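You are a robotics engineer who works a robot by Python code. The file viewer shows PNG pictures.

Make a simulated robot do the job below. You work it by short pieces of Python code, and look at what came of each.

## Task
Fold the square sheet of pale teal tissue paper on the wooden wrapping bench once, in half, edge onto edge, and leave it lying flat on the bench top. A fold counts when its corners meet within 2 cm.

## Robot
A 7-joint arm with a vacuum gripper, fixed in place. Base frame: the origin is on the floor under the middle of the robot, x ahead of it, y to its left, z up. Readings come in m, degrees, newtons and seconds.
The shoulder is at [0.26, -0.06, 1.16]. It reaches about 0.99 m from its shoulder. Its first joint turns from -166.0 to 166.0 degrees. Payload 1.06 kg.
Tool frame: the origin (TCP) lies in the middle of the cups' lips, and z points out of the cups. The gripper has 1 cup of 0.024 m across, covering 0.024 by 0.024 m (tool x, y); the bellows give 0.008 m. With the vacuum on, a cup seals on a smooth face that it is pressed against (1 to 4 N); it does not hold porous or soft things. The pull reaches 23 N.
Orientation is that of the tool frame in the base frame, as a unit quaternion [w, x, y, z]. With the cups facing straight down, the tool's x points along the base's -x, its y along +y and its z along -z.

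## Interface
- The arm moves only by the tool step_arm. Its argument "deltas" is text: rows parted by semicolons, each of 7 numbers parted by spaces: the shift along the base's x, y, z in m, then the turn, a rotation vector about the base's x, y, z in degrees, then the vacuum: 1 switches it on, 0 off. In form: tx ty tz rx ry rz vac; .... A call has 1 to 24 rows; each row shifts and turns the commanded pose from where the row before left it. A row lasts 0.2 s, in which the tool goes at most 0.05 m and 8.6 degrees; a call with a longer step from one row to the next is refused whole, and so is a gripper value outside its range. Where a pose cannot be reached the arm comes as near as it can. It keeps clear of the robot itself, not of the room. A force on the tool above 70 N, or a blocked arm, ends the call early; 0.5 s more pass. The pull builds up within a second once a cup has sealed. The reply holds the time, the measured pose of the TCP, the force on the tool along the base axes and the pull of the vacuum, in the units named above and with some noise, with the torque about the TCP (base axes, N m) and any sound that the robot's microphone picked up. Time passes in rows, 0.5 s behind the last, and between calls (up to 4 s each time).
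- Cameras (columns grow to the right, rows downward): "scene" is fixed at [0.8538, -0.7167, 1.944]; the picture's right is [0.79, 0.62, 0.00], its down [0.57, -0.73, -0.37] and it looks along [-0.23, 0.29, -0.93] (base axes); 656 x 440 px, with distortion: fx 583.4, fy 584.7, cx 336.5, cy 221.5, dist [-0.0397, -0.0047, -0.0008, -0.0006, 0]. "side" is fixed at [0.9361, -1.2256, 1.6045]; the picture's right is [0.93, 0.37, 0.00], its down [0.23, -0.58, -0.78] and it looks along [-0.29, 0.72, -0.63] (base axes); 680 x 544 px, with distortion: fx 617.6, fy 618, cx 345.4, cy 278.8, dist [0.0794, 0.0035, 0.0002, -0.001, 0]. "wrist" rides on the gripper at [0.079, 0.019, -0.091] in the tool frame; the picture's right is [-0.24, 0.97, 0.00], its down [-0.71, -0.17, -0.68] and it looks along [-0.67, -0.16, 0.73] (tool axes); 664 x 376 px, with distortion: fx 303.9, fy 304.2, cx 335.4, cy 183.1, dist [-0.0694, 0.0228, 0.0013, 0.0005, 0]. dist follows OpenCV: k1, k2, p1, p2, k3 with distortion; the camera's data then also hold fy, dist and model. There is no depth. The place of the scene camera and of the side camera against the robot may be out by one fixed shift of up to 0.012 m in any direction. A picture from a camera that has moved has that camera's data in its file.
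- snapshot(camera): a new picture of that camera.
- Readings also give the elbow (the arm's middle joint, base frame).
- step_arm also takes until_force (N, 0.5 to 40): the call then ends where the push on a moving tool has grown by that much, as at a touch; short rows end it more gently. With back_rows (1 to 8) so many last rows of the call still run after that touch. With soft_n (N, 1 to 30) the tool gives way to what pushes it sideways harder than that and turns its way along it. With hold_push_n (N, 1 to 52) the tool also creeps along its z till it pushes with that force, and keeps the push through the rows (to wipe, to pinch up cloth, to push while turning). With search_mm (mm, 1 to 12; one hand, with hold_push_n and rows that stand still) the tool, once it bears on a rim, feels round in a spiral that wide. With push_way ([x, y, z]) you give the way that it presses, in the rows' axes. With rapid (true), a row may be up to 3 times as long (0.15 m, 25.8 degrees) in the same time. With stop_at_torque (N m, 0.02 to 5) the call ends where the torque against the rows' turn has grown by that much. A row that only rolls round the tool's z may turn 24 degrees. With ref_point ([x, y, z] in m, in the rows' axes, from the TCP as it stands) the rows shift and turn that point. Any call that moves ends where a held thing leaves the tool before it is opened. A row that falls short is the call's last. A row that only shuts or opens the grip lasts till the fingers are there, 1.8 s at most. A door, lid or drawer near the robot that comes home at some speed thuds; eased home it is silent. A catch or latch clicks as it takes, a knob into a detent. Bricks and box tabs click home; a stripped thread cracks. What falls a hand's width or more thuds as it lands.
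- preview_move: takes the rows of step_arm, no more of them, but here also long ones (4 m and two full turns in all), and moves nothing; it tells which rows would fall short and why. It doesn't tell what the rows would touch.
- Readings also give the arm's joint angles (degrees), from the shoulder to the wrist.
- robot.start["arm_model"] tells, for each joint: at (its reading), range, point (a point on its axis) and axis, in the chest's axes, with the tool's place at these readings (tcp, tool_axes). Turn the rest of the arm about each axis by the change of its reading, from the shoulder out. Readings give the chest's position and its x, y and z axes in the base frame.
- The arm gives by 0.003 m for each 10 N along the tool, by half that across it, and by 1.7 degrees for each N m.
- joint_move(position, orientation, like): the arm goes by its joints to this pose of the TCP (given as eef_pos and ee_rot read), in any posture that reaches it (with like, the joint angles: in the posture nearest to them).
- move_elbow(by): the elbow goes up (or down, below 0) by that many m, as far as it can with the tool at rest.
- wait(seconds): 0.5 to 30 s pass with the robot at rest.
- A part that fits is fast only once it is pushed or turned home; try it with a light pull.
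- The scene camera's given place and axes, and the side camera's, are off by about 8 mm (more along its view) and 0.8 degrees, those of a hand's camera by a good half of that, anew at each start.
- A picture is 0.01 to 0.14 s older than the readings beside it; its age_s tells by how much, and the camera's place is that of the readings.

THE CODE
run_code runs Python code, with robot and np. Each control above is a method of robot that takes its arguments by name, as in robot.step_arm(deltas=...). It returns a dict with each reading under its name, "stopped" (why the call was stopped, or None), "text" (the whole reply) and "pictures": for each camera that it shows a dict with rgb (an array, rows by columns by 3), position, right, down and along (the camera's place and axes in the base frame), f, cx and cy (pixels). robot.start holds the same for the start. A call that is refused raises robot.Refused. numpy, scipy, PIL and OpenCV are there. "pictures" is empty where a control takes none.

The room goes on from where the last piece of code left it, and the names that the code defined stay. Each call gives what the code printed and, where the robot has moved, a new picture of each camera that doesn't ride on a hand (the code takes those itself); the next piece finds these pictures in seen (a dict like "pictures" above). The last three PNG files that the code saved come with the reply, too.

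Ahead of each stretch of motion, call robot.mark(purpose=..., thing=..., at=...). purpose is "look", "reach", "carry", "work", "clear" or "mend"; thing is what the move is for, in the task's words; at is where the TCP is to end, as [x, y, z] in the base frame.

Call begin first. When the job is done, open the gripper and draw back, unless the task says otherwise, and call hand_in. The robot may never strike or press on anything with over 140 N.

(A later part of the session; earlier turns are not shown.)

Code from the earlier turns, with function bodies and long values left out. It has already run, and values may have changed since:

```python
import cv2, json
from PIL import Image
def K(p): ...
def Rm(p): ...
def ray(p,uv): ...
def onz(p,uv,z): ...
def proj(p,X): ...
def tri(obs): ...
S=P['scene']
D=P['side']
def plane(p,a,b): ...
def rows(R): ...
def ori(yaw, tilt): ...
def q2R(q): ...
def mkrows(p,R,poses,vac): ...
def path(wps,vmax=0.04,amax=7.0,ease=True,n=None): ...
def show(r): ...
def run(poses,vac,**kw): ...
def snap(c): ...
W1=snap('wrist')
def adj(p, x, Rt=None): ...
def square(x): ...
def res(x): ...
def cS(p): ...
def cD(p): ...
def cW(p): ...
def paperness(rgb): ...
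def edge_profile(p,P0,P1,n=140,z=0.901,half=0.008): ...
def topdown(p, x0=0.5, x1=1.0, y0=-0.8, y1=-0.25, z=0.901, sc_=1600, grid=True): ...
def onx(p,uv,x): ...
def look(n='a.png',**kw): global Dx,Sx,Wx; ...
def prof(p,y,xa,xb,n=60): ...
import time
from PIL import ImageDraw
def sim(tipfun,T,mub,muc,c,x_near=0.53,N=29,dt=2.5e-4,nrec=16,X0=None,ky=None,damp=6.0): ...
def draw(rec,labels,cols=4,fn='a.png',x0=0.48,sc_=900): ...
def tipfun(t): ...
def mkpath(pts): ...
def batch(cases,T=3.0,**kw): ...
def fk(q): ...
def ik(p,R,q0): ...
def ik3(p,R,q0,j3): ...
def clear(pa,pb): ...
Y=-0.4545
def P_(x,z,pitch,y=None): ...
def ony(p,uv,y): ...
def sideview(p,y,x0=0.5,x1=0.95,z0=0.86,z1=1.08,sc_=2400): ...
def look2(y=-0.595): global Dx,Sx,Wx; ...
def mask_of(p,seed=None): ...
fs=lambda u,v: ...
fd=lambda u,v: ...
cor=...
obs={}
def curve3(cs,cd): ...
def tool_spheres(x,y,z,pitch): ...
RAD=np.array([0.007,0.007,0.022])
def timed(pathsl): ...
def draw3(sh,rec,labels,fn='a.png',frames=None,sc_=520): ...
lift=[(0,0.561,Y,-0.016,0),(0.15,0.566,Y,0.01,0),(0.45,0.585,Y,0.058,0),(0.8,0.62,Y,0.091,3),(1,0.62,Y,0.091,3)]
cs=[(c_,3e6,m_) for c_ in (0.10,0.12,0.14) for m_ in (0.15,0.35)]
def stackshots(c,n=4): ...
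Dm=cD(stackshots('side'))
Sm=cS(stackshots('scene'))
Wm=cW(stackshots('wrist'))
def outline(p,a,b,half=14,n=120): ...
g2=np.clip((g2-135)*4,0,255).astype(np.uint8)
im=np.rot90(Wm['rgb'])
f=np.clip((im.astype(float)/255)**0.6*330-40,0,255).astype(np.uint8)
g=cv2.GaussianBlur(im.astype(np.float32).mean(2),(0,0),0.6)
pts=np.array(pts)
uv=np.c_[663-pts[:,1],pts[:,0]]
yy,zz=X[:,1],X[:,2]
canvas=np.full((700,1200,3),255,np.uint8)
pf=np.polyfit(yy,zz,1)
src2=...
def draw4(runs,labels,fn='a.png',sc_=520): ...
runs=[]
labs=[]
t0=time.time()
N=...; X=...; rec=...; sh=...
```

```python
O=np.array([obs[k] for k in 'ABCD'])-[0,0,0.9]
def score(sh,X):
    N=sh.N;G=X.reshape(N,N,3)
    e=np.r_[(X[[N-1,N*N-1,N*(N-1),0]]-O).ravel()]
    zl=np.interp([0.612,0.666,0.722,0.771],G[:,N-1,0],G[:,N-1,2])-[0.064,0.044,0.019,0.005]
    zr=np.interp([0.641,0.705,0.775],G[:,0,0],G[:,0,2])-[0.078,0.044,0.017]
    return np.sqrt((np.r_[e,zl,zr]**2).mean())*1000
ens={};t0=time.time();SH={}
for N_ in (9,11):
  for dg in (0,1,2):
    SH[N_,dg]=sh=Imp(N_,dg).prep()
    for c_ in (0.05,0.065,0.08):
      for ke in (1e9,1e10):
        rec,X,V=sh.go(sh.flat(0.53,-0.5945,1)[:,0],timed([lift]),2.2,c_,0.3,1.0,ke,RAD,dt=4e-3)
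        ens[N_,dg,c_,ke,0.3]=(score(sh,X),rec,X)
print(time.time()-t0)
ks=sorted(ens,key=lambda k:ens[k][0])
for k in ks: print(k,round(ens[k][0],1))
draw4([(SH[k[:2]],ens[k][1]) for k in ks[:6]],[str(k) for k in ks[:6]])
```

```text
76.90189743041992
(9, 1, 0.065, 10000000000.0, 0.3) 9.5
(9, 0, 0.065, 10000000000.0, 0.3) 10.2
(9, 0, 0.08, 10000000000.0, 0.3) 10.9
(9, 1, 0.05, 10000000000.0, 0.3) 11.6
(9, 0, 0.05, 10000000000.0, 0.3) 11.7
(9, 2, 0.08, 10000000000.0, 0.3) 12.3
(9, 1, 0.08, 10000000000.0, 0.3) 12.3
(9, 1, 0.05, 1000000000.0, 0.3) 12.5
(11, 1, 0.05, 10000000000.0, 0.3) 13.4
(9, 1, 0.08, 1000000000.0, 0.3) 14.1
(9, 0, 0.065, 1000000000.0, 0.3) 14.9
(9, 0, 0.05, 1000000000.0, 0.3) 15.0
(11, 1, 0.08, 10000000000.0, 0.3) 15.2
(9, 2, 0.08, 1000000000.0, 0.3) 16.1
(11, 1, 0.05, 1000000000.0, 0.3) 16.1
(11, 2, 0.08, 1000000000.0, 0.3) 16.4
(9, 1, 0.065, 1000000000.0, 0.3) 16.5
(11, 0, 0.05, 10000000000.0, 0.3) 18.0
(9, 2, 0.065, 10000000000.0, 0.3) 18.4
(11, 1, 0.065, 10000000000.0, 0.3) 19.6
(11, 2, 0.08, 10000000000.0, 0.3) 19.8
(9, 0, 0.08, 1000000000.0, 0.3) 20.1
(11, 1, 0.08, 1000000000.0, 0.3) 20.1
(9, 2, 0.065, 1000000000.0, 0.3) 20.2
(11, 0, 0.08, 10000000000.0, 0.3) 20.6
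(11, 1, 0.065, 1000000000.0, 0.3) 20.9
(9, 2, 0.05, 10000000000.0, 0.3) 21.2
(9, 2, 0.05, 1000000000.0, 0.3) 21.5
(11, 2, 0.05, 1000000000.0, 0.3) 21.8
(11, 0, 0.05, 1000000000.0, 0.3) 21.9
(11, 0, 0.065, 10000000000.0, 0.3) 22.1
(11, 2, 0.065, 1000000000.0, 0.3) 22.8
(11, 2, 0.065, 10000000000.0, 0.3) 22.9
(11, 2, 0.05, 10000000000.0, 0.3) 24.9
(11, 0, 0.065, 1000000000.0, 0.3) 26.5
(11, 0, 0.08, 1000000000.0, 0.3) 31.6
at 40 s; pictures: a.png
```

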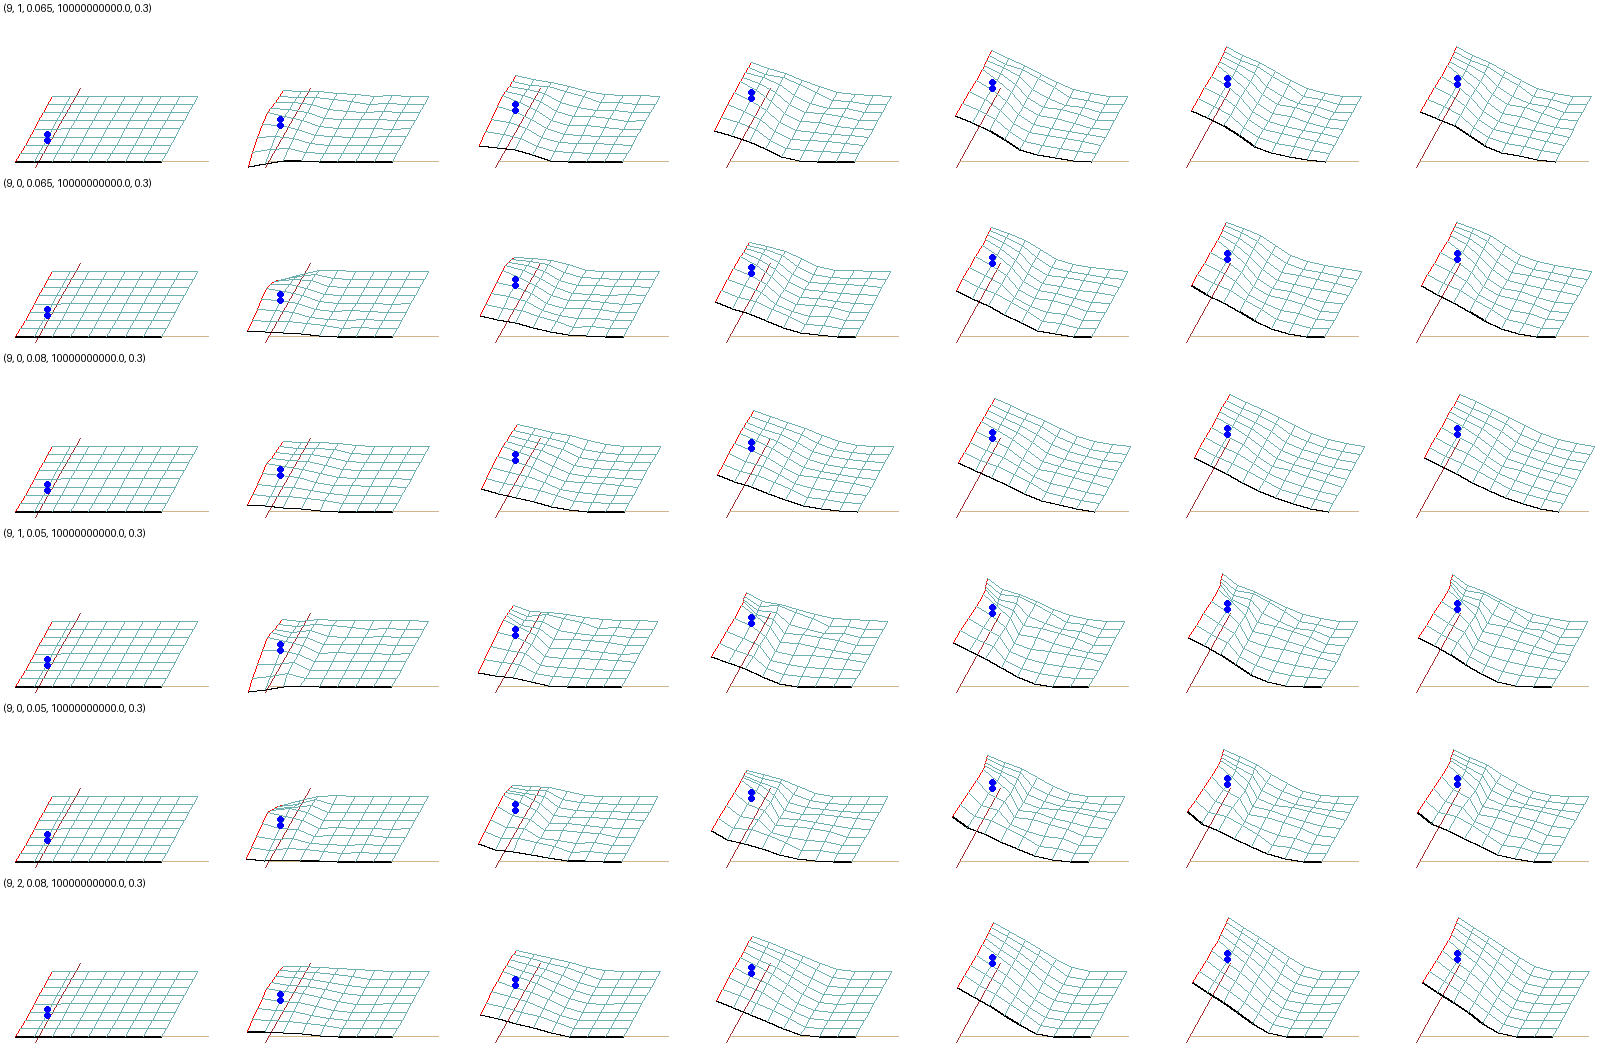

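```python
mods=[(9,1,0.065,1e10,0.3),(9,0,0.065,1e10,0.3),(9,1,0.05,1e9,0.3),(9,1,0.08,1e9,0.3),(11,1,0.05,1e10,0.3),(9,0,0.08,1e10,0.3)]
def trial(pth,T,fn,mods=mods,mub=None,wall=None,nrec=7):
    runs=[]
    for k in mods:
        sh=SH[k[:2]];rec,X,V=sh.go(ens[k][2],timed([pth]),T,k[2],mub or k[4],1.0,k[3],RAD,dt=4e-3,nrec=nrec,wall=wall);runs.append((sh,rec))
    draw4(runs,[str(k) for k in mods],fn=fn);return runs
s1=[(0,0.62,Y,0.091,3),(0.3,0.68,Y,0.10,5),(0.6,0.74,Y,0.09,10),(1,0.81,Y,0.04,20)]
s2=[(0,0.62,Y,0.091,3),(0.3,0.65,Y,0.14,0),(0.6,0.70,Y,0.175,0),(1,0.78,Y,0.17,5)]
s3=[(0,0.62,Y,0.091,3)]+[((i+1)/8,0.62,Y,0.091+0.04*(i%2==0),3) for i in range(6)]+[(1,0.62,Y,0.091,3)]
_=trial(s1,2.1,'a.png');_=trial(s2,2.1,'b.png');_=trial(s3,1.6,'c.png')
```

```text
at 40 s; pictures: a.png, b.png, c.png
```

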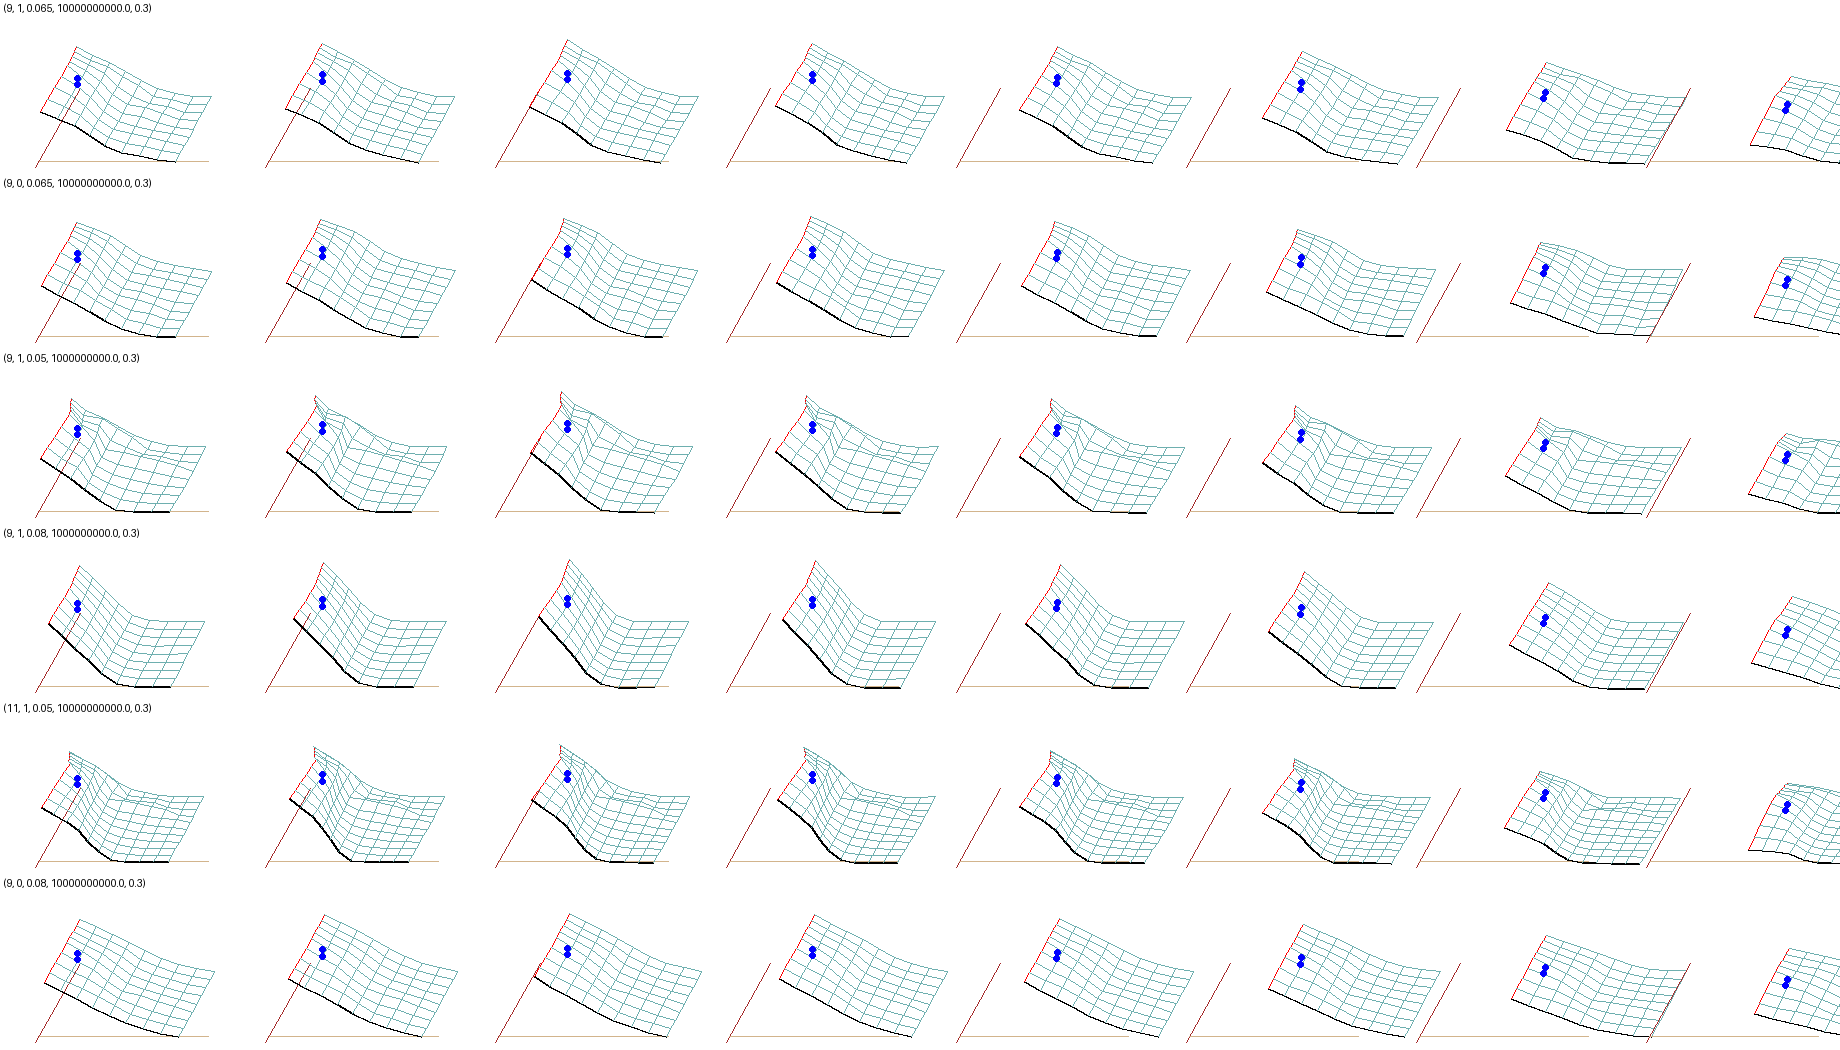

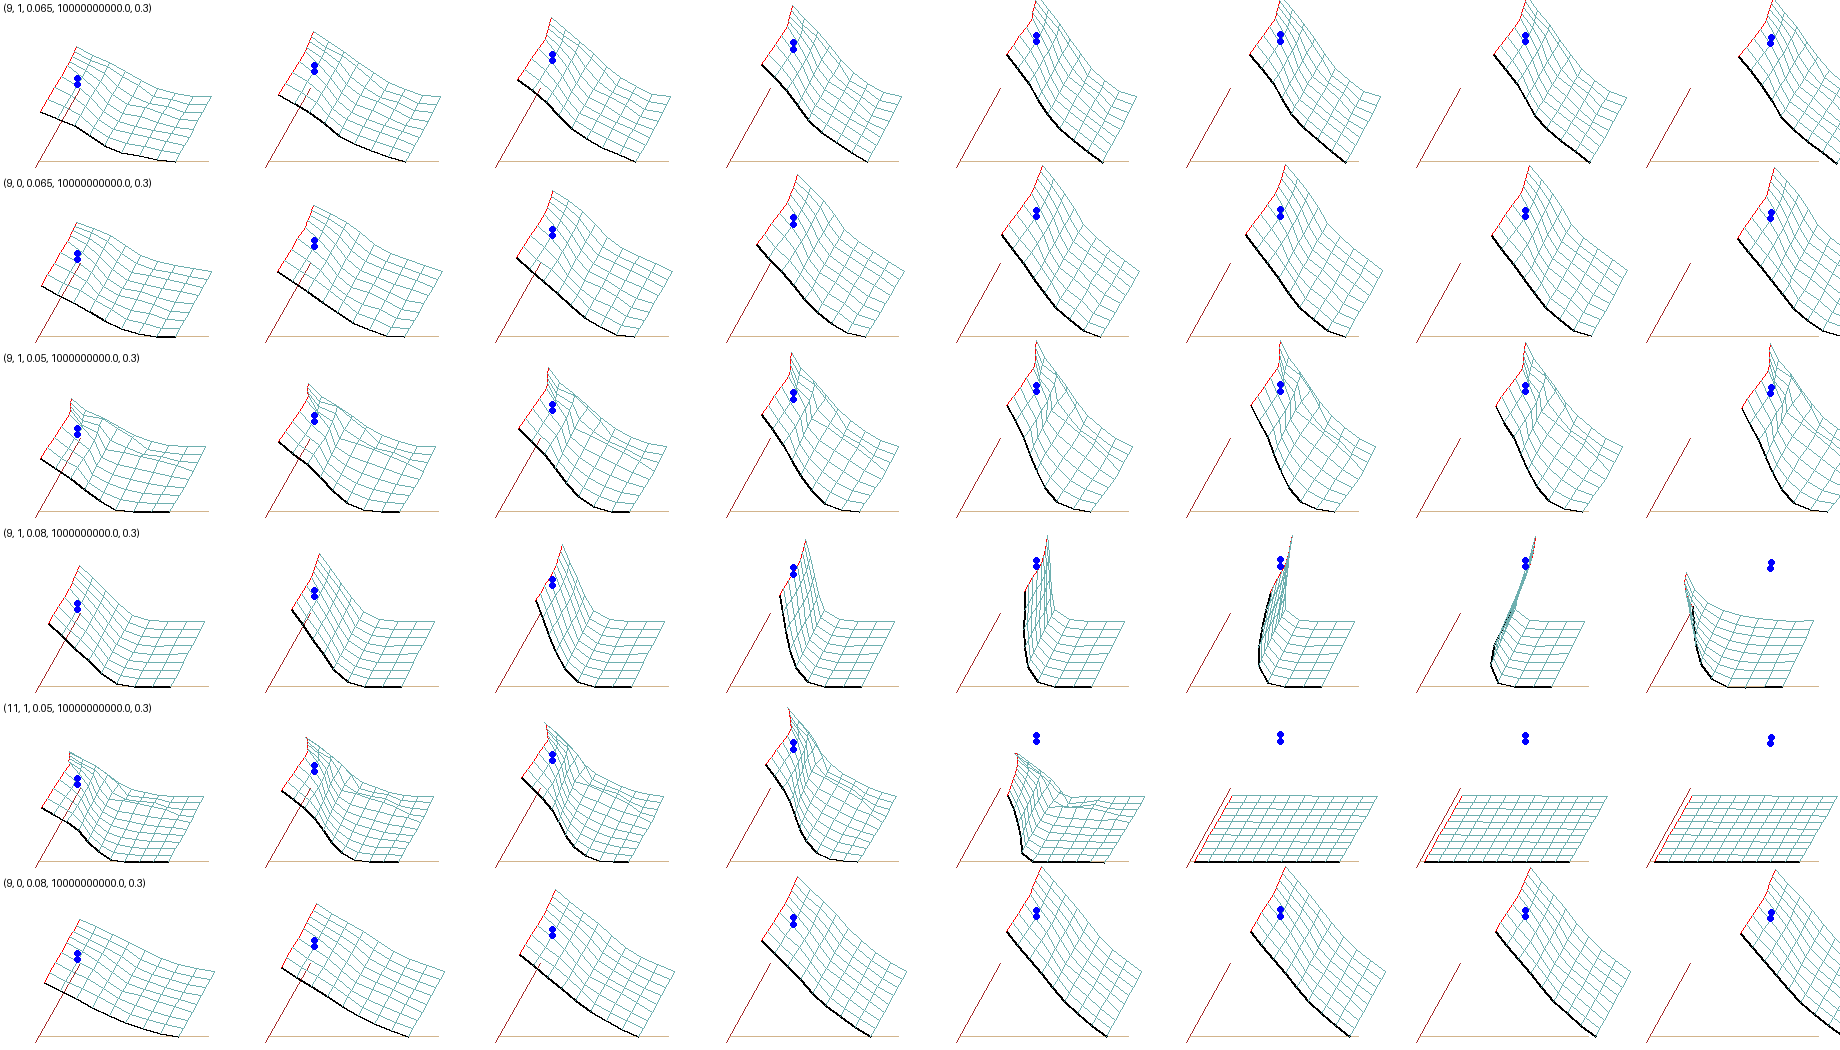

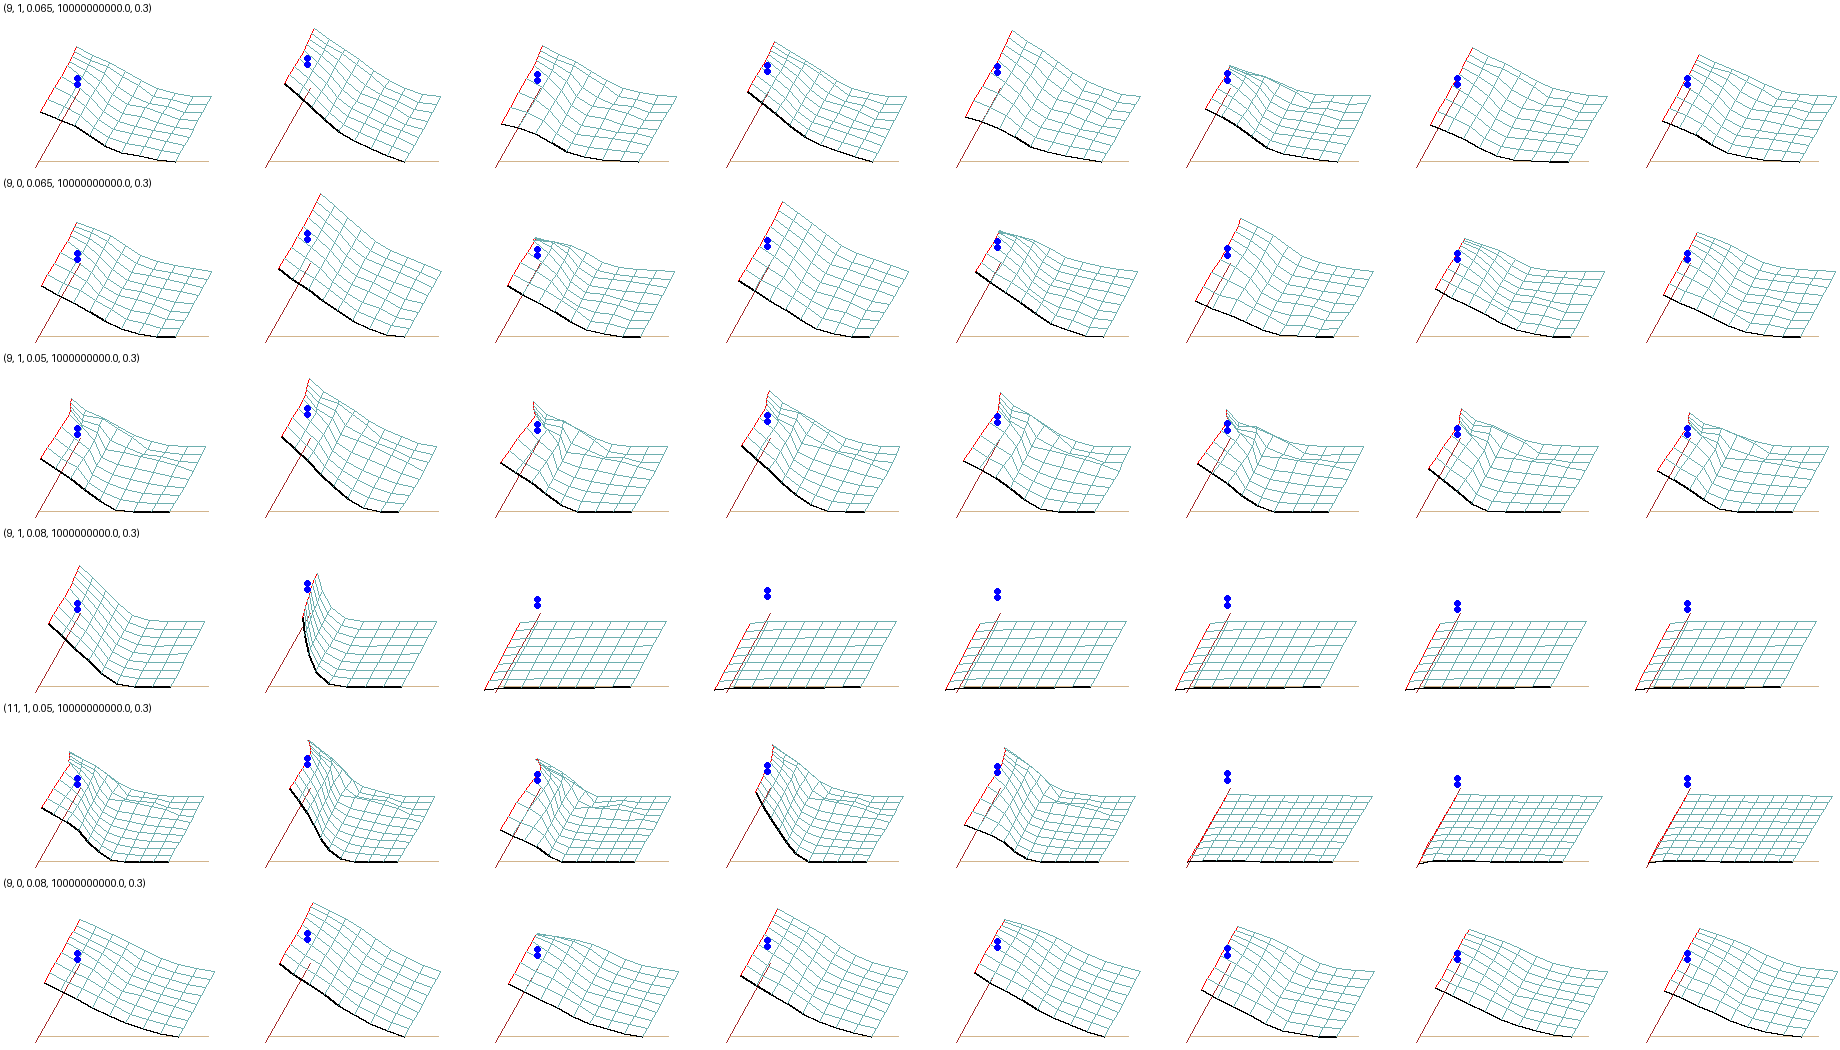

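```python
t0=time.time()
r=robot.step_arm(deltas='0 0 0 0 0 0 1; 0 0 0 0 0 0 1; 0 0 0 0 0 0 1');show(r)
print('wall',time.time()-t0)
Dn=cD(snap('side'))
print(np.abs(Dn['rgb'][200:400,270:490].astype(float)-Dm['rgb'][200:400,270:490]).max())
if r['pull']<2:
    r=robot.step_arm(deltas='0 0 0 0 0 0 0');show(r)
print('machine',tri([(cS(S),(550,222)),(cD(D),(553,230))]),tri([(cS(S),(575,196)),(cD(D),(569,175))]),tri([(cS(S),(634,105)),(cD(D),(579,120))]))
print(onz(cW(W1),[(1180/2,620/2),(1285/2,485/2),(1017/2,563/2),(880/2,580/2)],0.9).round(3))
print('box',tri([(cS(S),(561,296)),(cD(D),(599,243))]),tri([(cS(S),(521,361)),(cD(D),(594,292))]),tri([(cS(S),(502,369)),(cD(D),(578,339))]))
```

```text
time: 40.7 | eef_pos: [0.6203, -0.4545, 0.9912] | ee_rot: [0.487, 0.513, 0.514, 0.486] | contact_force: [-0.1, 1.1, -0.3] | mean force: [0.11, -0.19, -0.02] | torque: [0.01, 0.01, 0.03] | pull: 0.1 | joint angles: [83.1, 54.9, 21.1, 132.0, -67.8, -72.6, 79.1] | elbow: [0.3149, -0.4155, 1.3674] | joints allow a turn about the tool's z of: [100.0, -270.0] | chest position: [0.2614, -0.0015, 1.1599] | chest axes: [[1.0, 0.0, -0.0009], [0.0, 1.0, 0.0012], [0.0009, -0.0012, 1.0]]
wall 2.9094200134277344
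56.0
time: 41.6 | eef_pos: [0.6199, -0.4547, 0.9913] | ee_rot: [0.485, 0.514, 0.514, 0.486] | contact_force: [0.1, 0.0, 0.2] | mean force: [0.08, 0.22, 0.0] | torque: [0.01, 0.02, 0.01] | pull: 0.0 | joint angles: [83.1, 54.9, 21.1, 132.0, -67.9, -72.6, 79.2] | elbow: [0.3186, -0.4155, 1.3677] | joints allow a turn about the tool's z of: [100.0, -270.0] | chest position: [0.2614, -0.0015, 1.1599] | chest axes: [[1.0, 0.0, -0.0009], [0.0, 1.0, 0.0012], [0.0009, -0.0012, 1.0]]
machine (array([ 0.94617558, -0.12646944,  0.90677401]), [array([0.1, 0. ]), array([-0.1, -0. ])]) (array([ 0.94710786, -0.12607918,  1.02903476]), [array([0.7, 0.4]), array([-0.8, -0. ])]) (array([0.94133328, 0.09986541, 1.03856272]), [array([-0.1, -0. ]), array([ 0.1, -0. ])])
[[ 1.174 -0.112  0.9  ]
 [ 0.962 -0.115  0.9  ]
 [ 1.025 -0.278  0.9  ]
 [ 1.026 -0.382  0.9  ]]
box (array([ 1.020371  , -0.28304811,  0.99902542]), [array([-0.4, -0.2]), array([0.5, 0. ])]) (array([ 1.02330708, -0.41617435,  0.99794609]), [array([-0.4, -0.3]), array([0.6, 0. ])]) (array([ 1.02188156, -0.41802279,  0.90065349]), [array([0.1, 0.1]), array([-0.1, -0. ])])
at 42 s; pictures: scene, side
```

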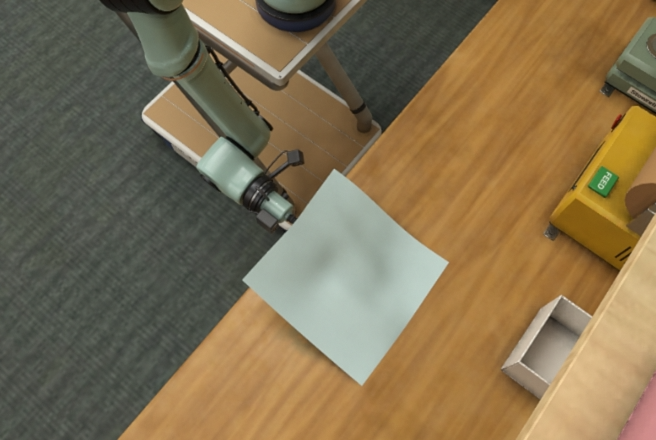

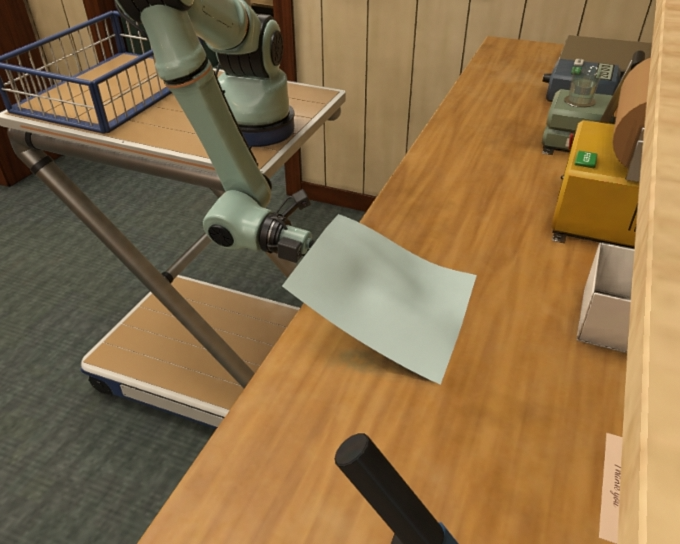

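```python
t0=time.time();new=[]
for N_ in (7,9):
  for dg in (0,1,2):
    SH[N_,dg]=sh=Imp(N_,dg).prep()
    for c_ in (0.05,0.07,0.09,0.11):
      for ke in (1e7,2e8):
        rec,X,V=sh.go(sh.flat(0.53,-0.5945,1)[:,0],timed([lift]),2.2,c_,0.5,1.0,ke,RAD,dt=3e-3)
        ens[N_,dg,c_,ke,0.5]=(score(sh,X),rec,X);new.append((N_,dg,c_,ke,0.5))
print(time.time()-t0)
ks=sorted(new,key=lambda k:ens[k][0])
for k in ks[:20]: print(k,round(ens[k][0],1))
draw4([(SH[k[:2]],ens[k][1]) for k in ks[:6]],[str(k) for k in ks[:6]])
```

```text
103.74157047271729
(7, 1, 0.11, 200000000.0, 0.5) 13.5
(7, 2, 0.11, 200000000.0, 0.5) 14.9
(9, 1, 0.11, 10000000.0, 0.5) 15.0
(7, 1, 0.11, 10000000.0, 0.5) 16.0
(9, 1, 0.11, 200000000.0, 0.5) 16.1
(7, 1, 0.09, 200000000.0, 0.5) 16.4
(7, 2, 0.11, 10000000.0, 0.5) 17.4
(7, 2, 0.09, 200000000.0, 0.5) 17.8
(9, 2, 0.11, 10000000.0, 0.5) 17.9
(7, 1, 0.09, 10000000.0, 0.5) 18.0
(9, 2, 0.11, 200000000.0, 0.5) 18.1
(9, 1, 0.09, 200000000.0, 0.5) 18.4
(9, 1, 0.07, 200000000.0, 0.5) 19.6
(9, 2, 0.09, 200000000.0, 0.5) 19.6
(9, 1, 0.09, 10000000.0, 0.5) 19.8
(9, 1, 0.05, 200000000.0, 0.5) 19.8
(7, 1, 0.07, 10000000.0, 0.5) 20.1
(9, 1, 0.07, 10000000.0, 0.5) 20.2
(7, 2, 0.07, 10000000.0, 0.5) 20.7
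(9, 2, 0.07, 200000000.0, 0.5) 21.3
at 42 s; pictures: a.png
```

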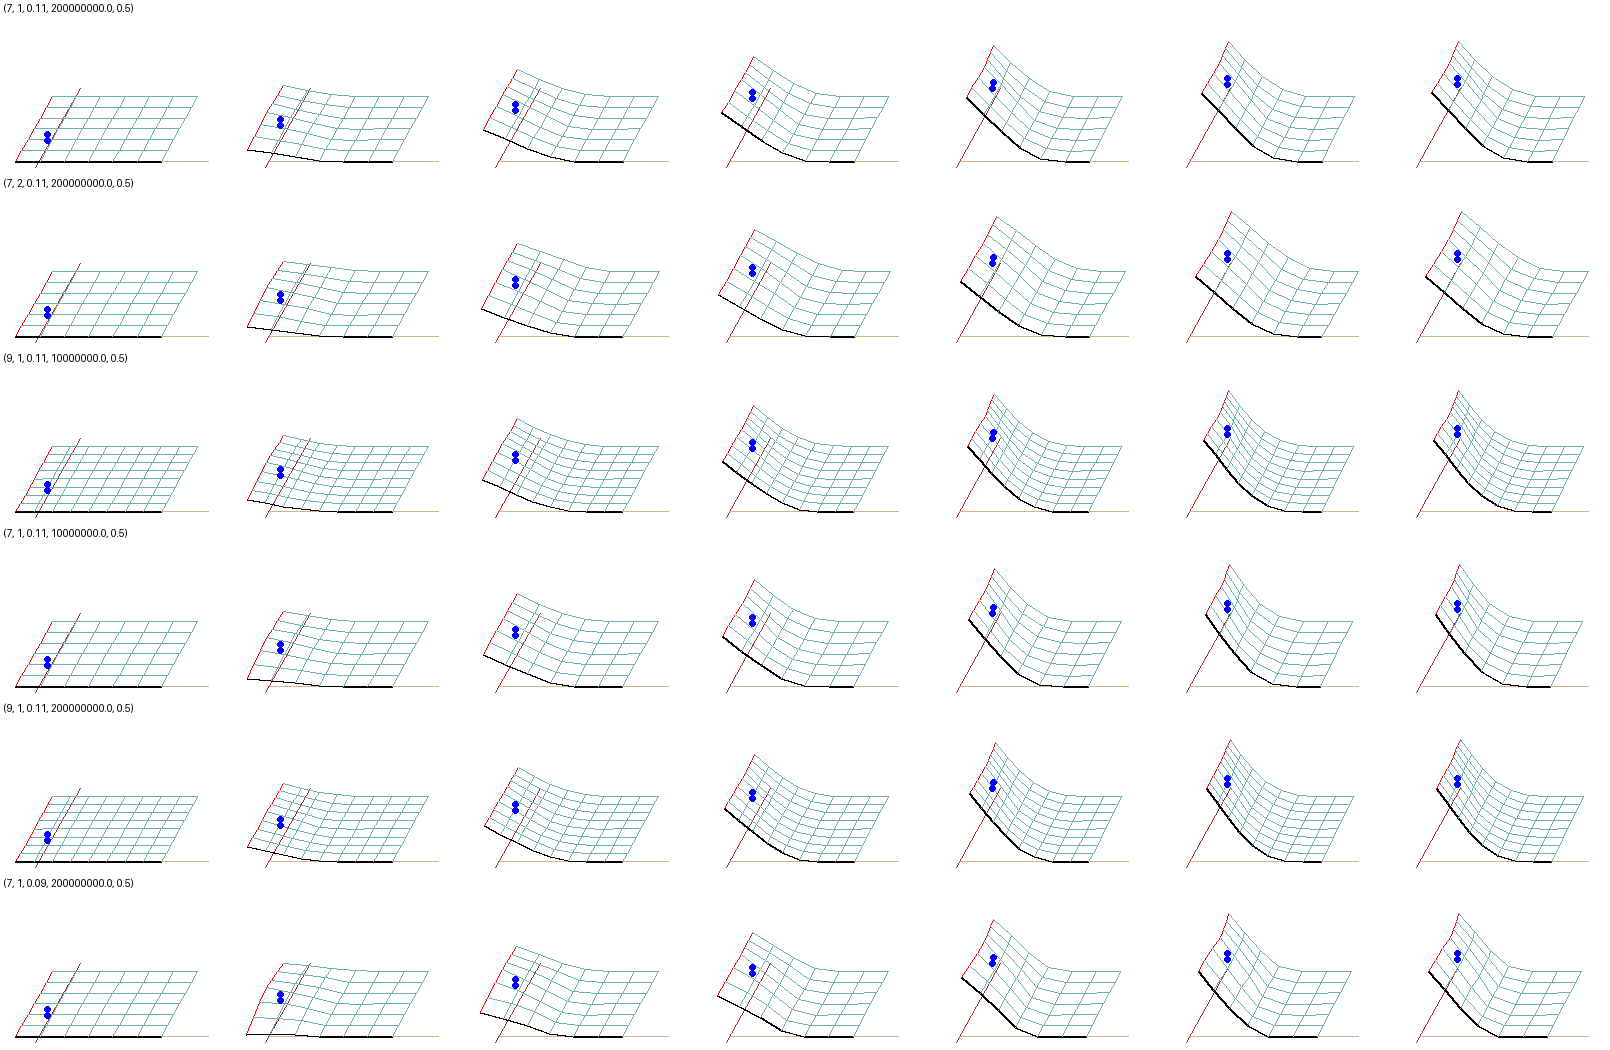

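```python
M2=[(9,1,0.065,1e10),(9,0,0.05,1e9),(11,1,0.05,1e10),(9,0,0.08,1e10),(9,1,0.03,1e8),(9,2,0.065,1e10)]
def trial2(pth,T,fn,xn=0.53,mub=0.5,rad=RAD,sph=None,models=M2,nrec=7,wall=None,dt=4e-3):
    runs=[]
    for k in models:
        sh=SH[k[:2]];rec,X,V=sh.go(sh.flat(xn,-0.5945,1)[:,0],sph or timed([pth]),T,k[2],mub,1.0,k[3],rad,dt=dt,nrec=nrec,wall=wall);runs.append((sh,rec))
    draw4(runs,[str(k) for k in models],fn=fn);return runs
pc=[(0,0.565,Y,-0.03,0),(0.15,0.565,Y,-0.03,0),(0.3,0.566,Y,0.01,0),(0.5,0.575,Y,0.07,0),(0.7,0.61,Y,0.11,3),(0.85,0.66,Y,0.10,8),(1,0.71,Y,0.06,15)]
_=trial2(pc,3.2,'a.png',xn=0.49,rad=np.array([0.007,0.007,1e-4]))
pd=[(0,0.565,Y+0.1,-0.02,0),(0.15,0.566,Y+0.1,0.01,0),(0.4,0.585,Y+0.1,0.058,0),(0.6,0.62,Y+0.1,0.091,3),(0.8,0.67,Y+0.1,0.09,8),(1,0.73,Y+0.1,0.05,15)]
_=trial2(pd,3.0,'b.png')
p2=[(0,0.565,Y,-0.02,0),(0.15,0.566,Y,0.01,0),(0.4,0.585,Y,0.058,0),(0.6,0.62,Y,0.091,3),(0.8,0.67,Y,0.09,8),(1,0.73,Y,0.05,15)]
f0=timed([p2])
two=lambda t:f0(t)[:,:2].mean(1)[:,None]+np.array([[0,0.06,0],[0,-0.06,0]])
_=trial2(None,3.0,'c.png',rad=np.array([0.012,0.012]),sph=two)
```

```text
at 42 s; pictures: a.png, b.png, c.png
```

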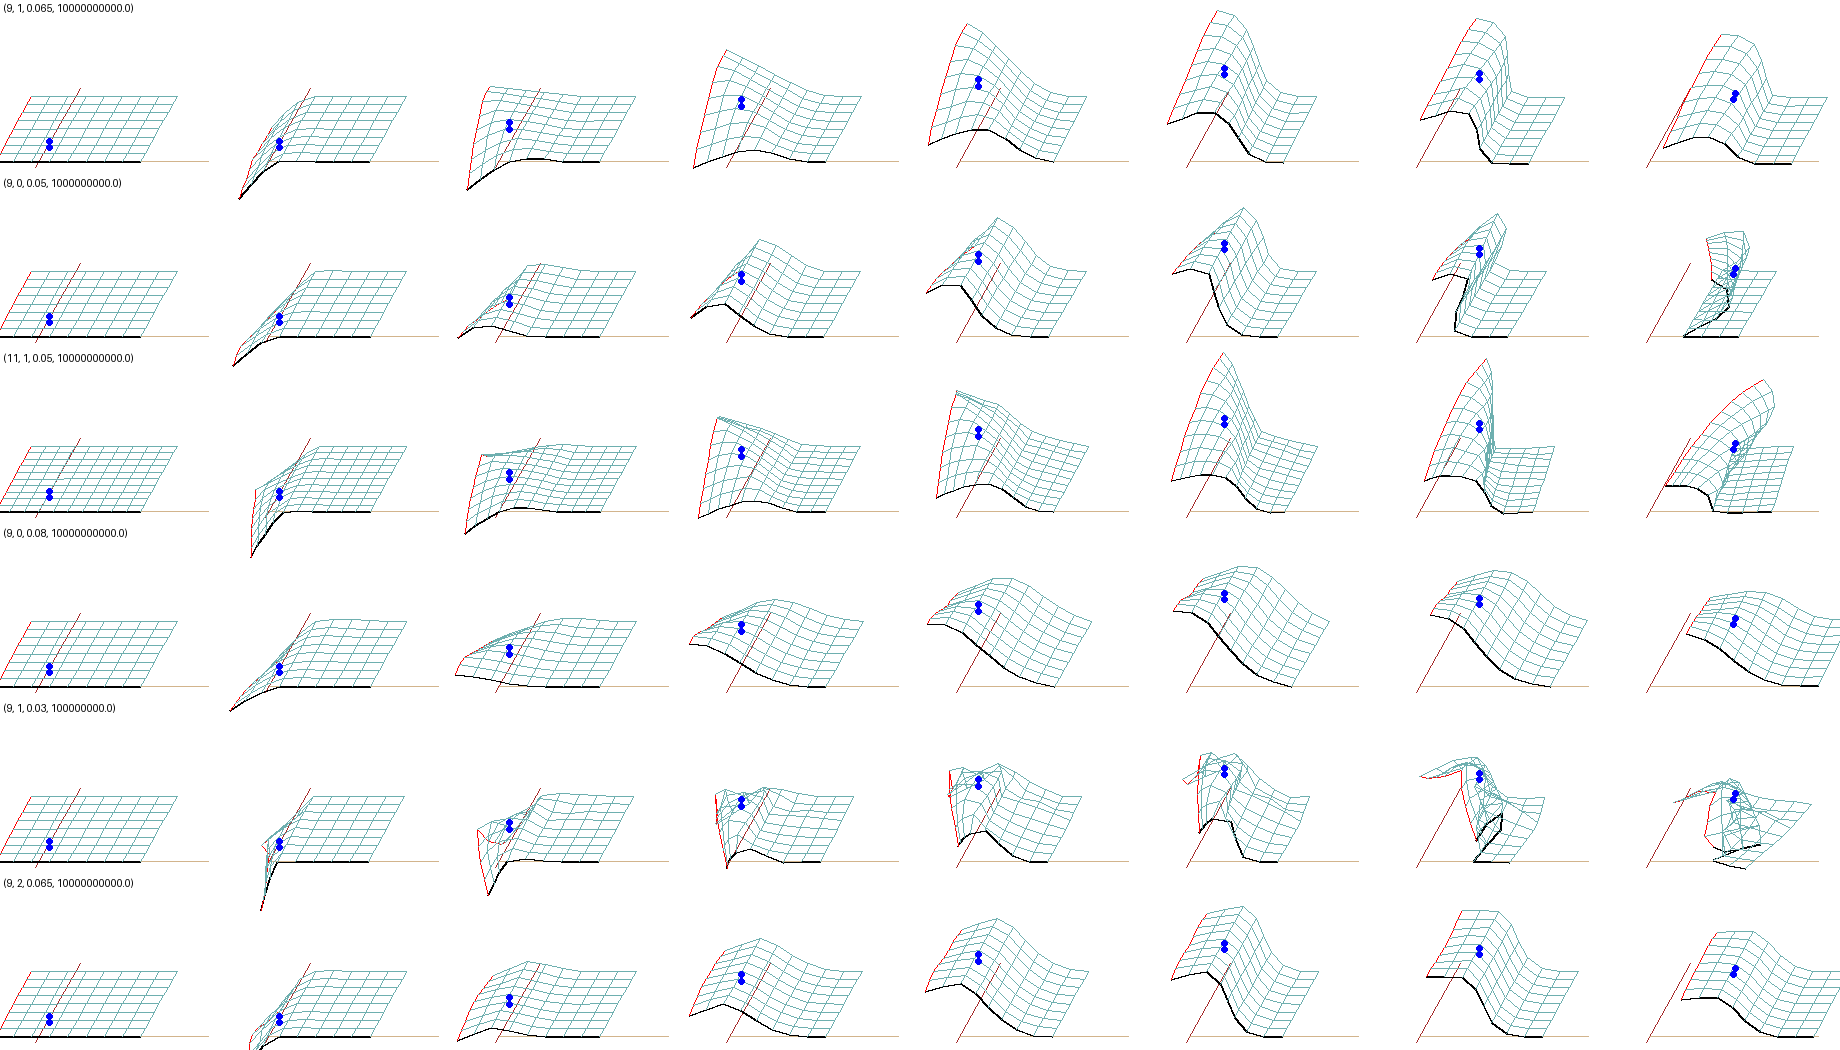

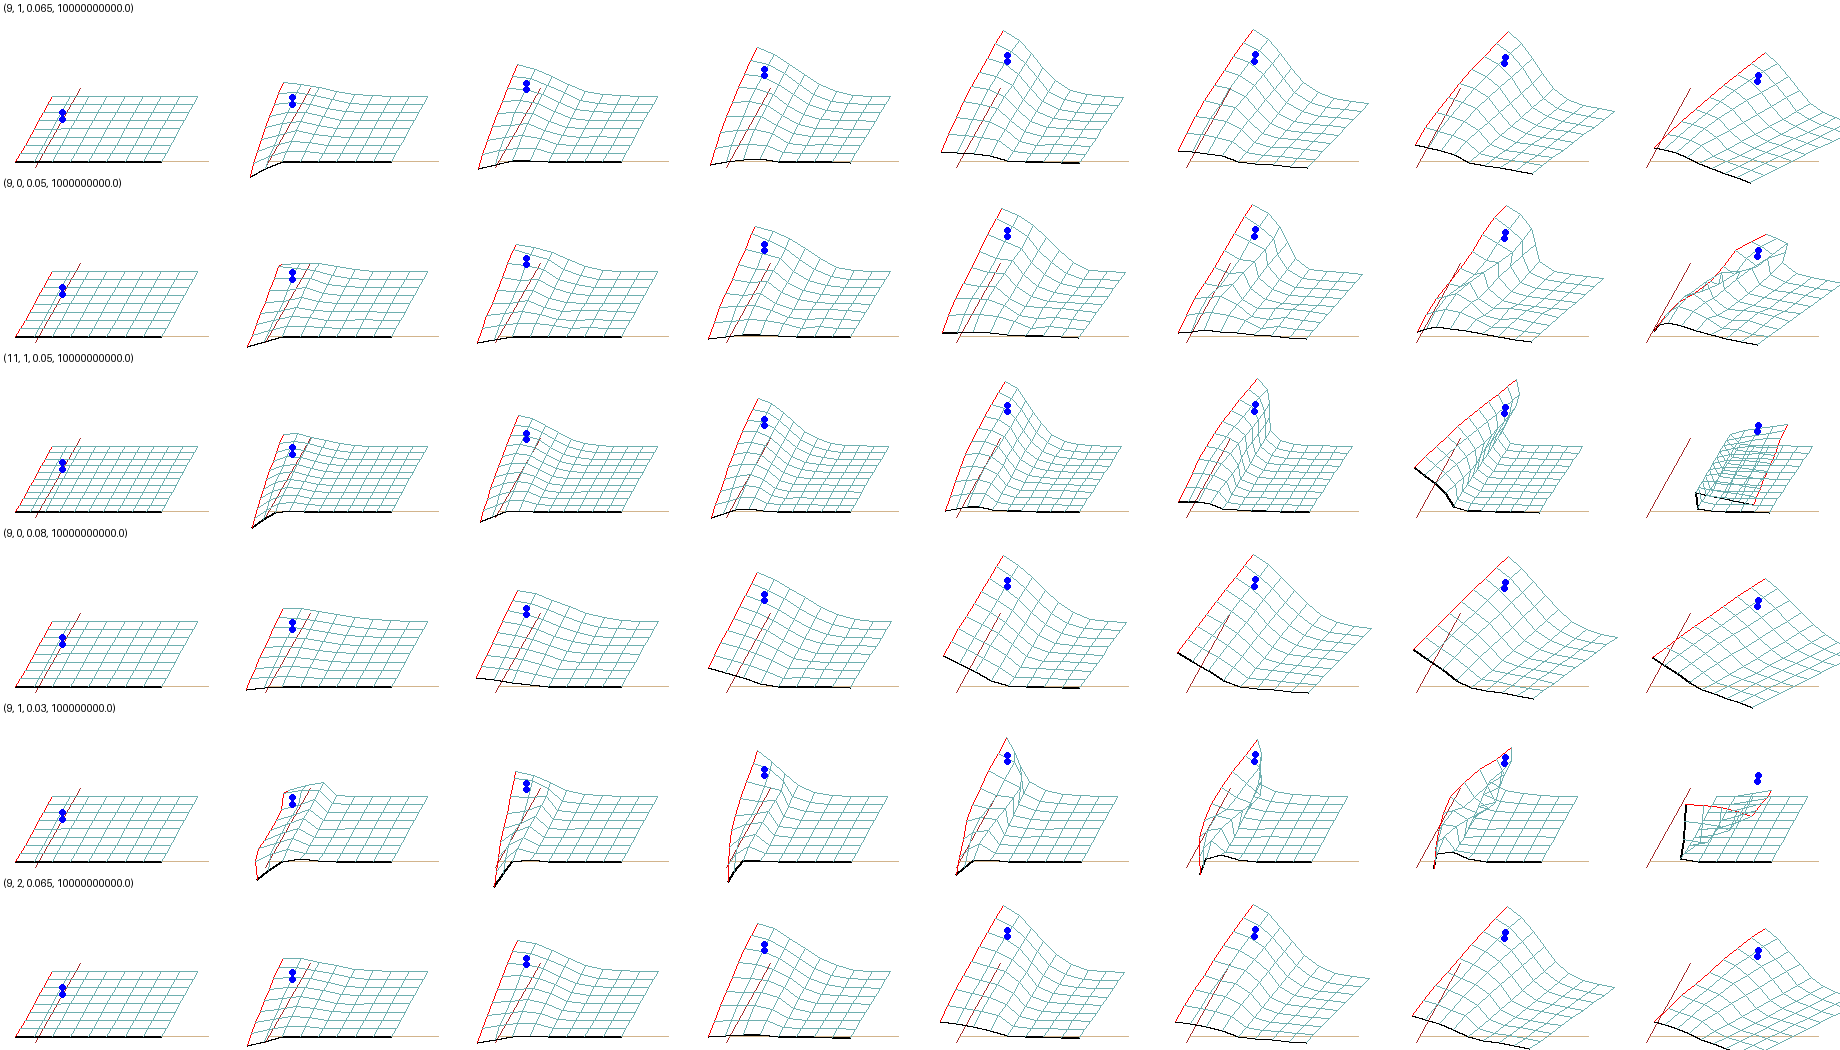

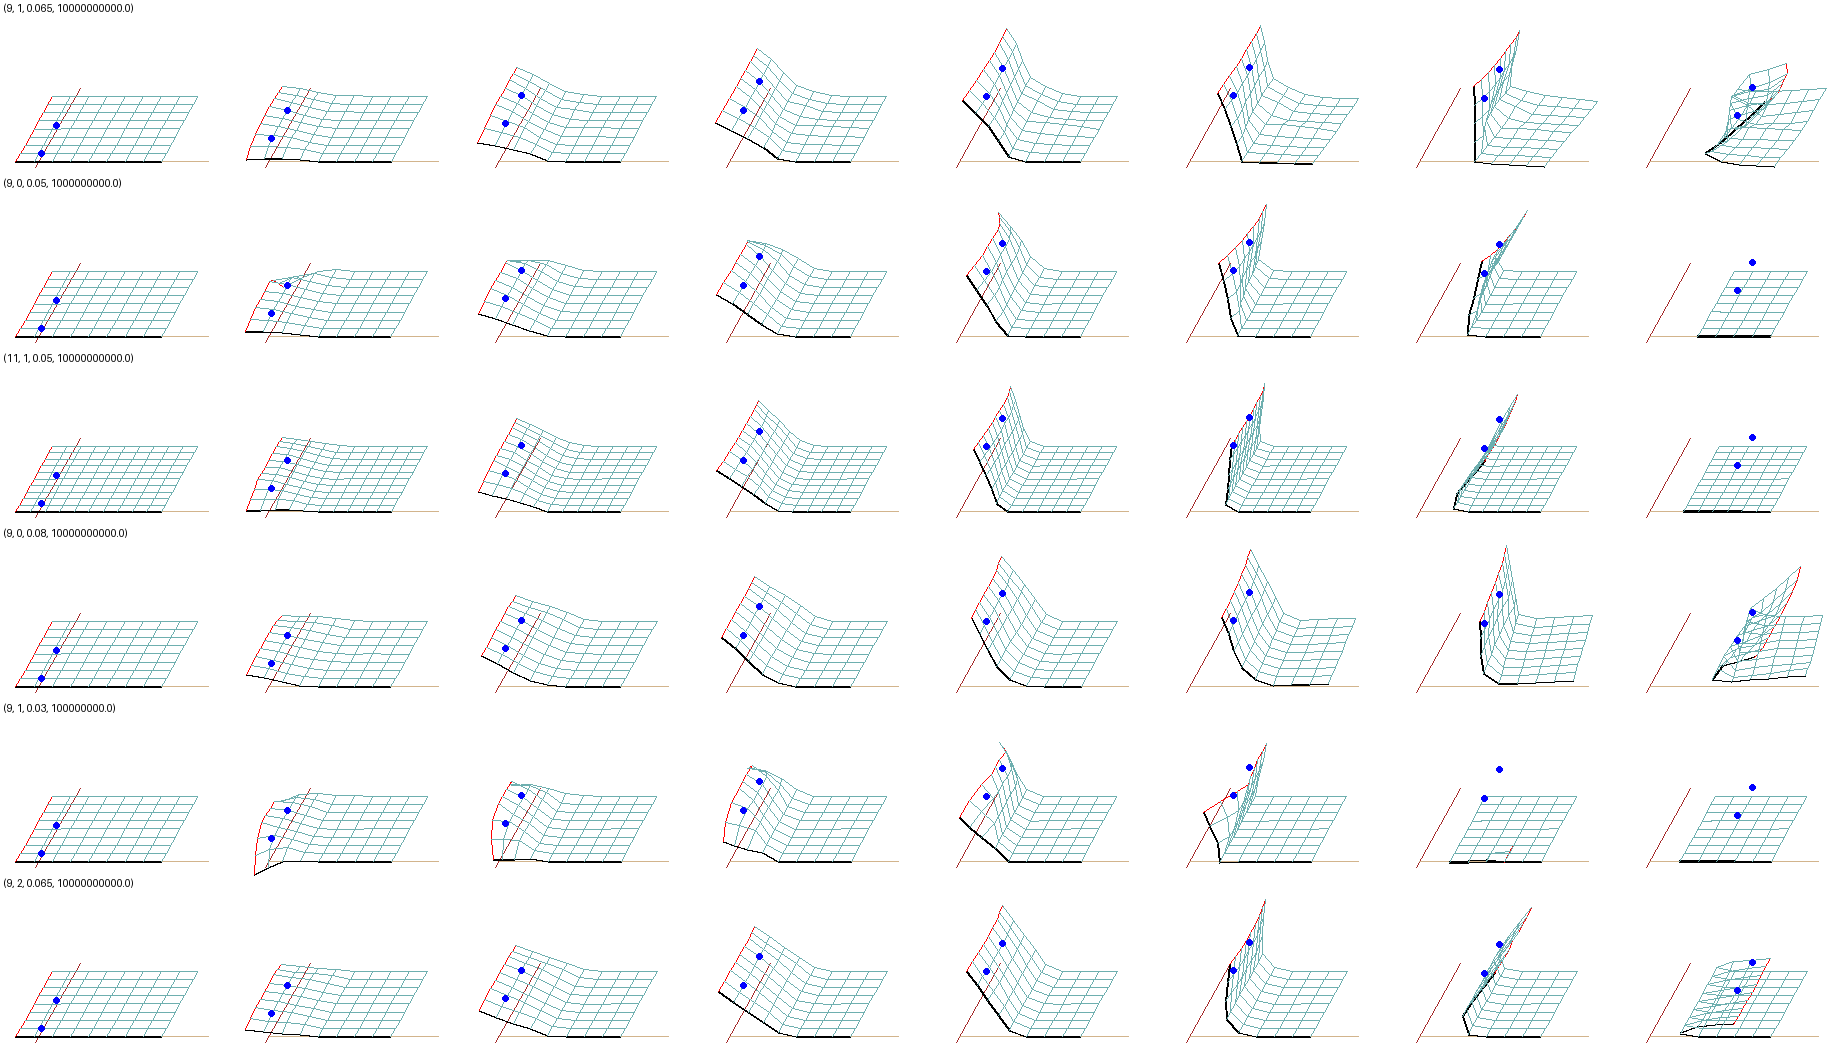

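```python
Rt=q2R(r['ee_rot']).as_matrix();pt=np.array(r['eef_pos'])
def overlay(p,box,k,pts):
    x0,y0,x1,y1=box;im=cv2.resize(p['rgb'][y0:y1,x0:x1],None,fx=k,fy=k,interpolation=cv2.INTER_CUBIC).copy()
    for L_,col in pts:
        uv=(proj(p,L_)-[x0,y0]+0.5)*k
        cv2.polylines(im,[uv.astype(np.int32)],False,col,1)
    return im
def circ(zb,rad): return np.array([[rad*np.cos(a),rad*np.sin(a),-zb] for a in np.linspace(0,6.3,40)])
def W_(L,Rt=Rt,pt=pt): return np.array(L)@Rt.T+pt
cc=np.array([0.079,0.019,-0.091])
items=[(W_(circ(0.05,0.02)),(255,0,0)),(W_(circ(0.095,0.033)),(255,255,0)),(W_(circ(0.12,0.038)),(0,255,0)),(W_([cc,cc+0.02*np.array([-0.67,-0.16,0.73])]),(255,0,255)),
 (W_([[-0.05,-0.015,-0.045],[-0.05,0.015,-0.045],[-0.05,0.015,-0.088],[-0.05,-0.015,-0.088],[-0.05,-0.015,-0.045]]),(0,255,255))]
a=overlay(Dm,(195,175,325,275),8,items);b=overlay(Sm,(190,135,320,235),8,items)
Image.fromarray(a).save('a.png');Image.fromarray(b).save('b.png')
X,e=tri([(Sm,(295,157)),(Dm,(301,198))]);print(X,e,(X-pt)@Rt)
```

```text
[ 0.51525726 -0.3673458   1.01933238] [array([0., 0.]), array([-0., -0.])] [ 0.08748457  0.02193916 -0.10598018]
at 42 s; pictures: a.png, b.png
```

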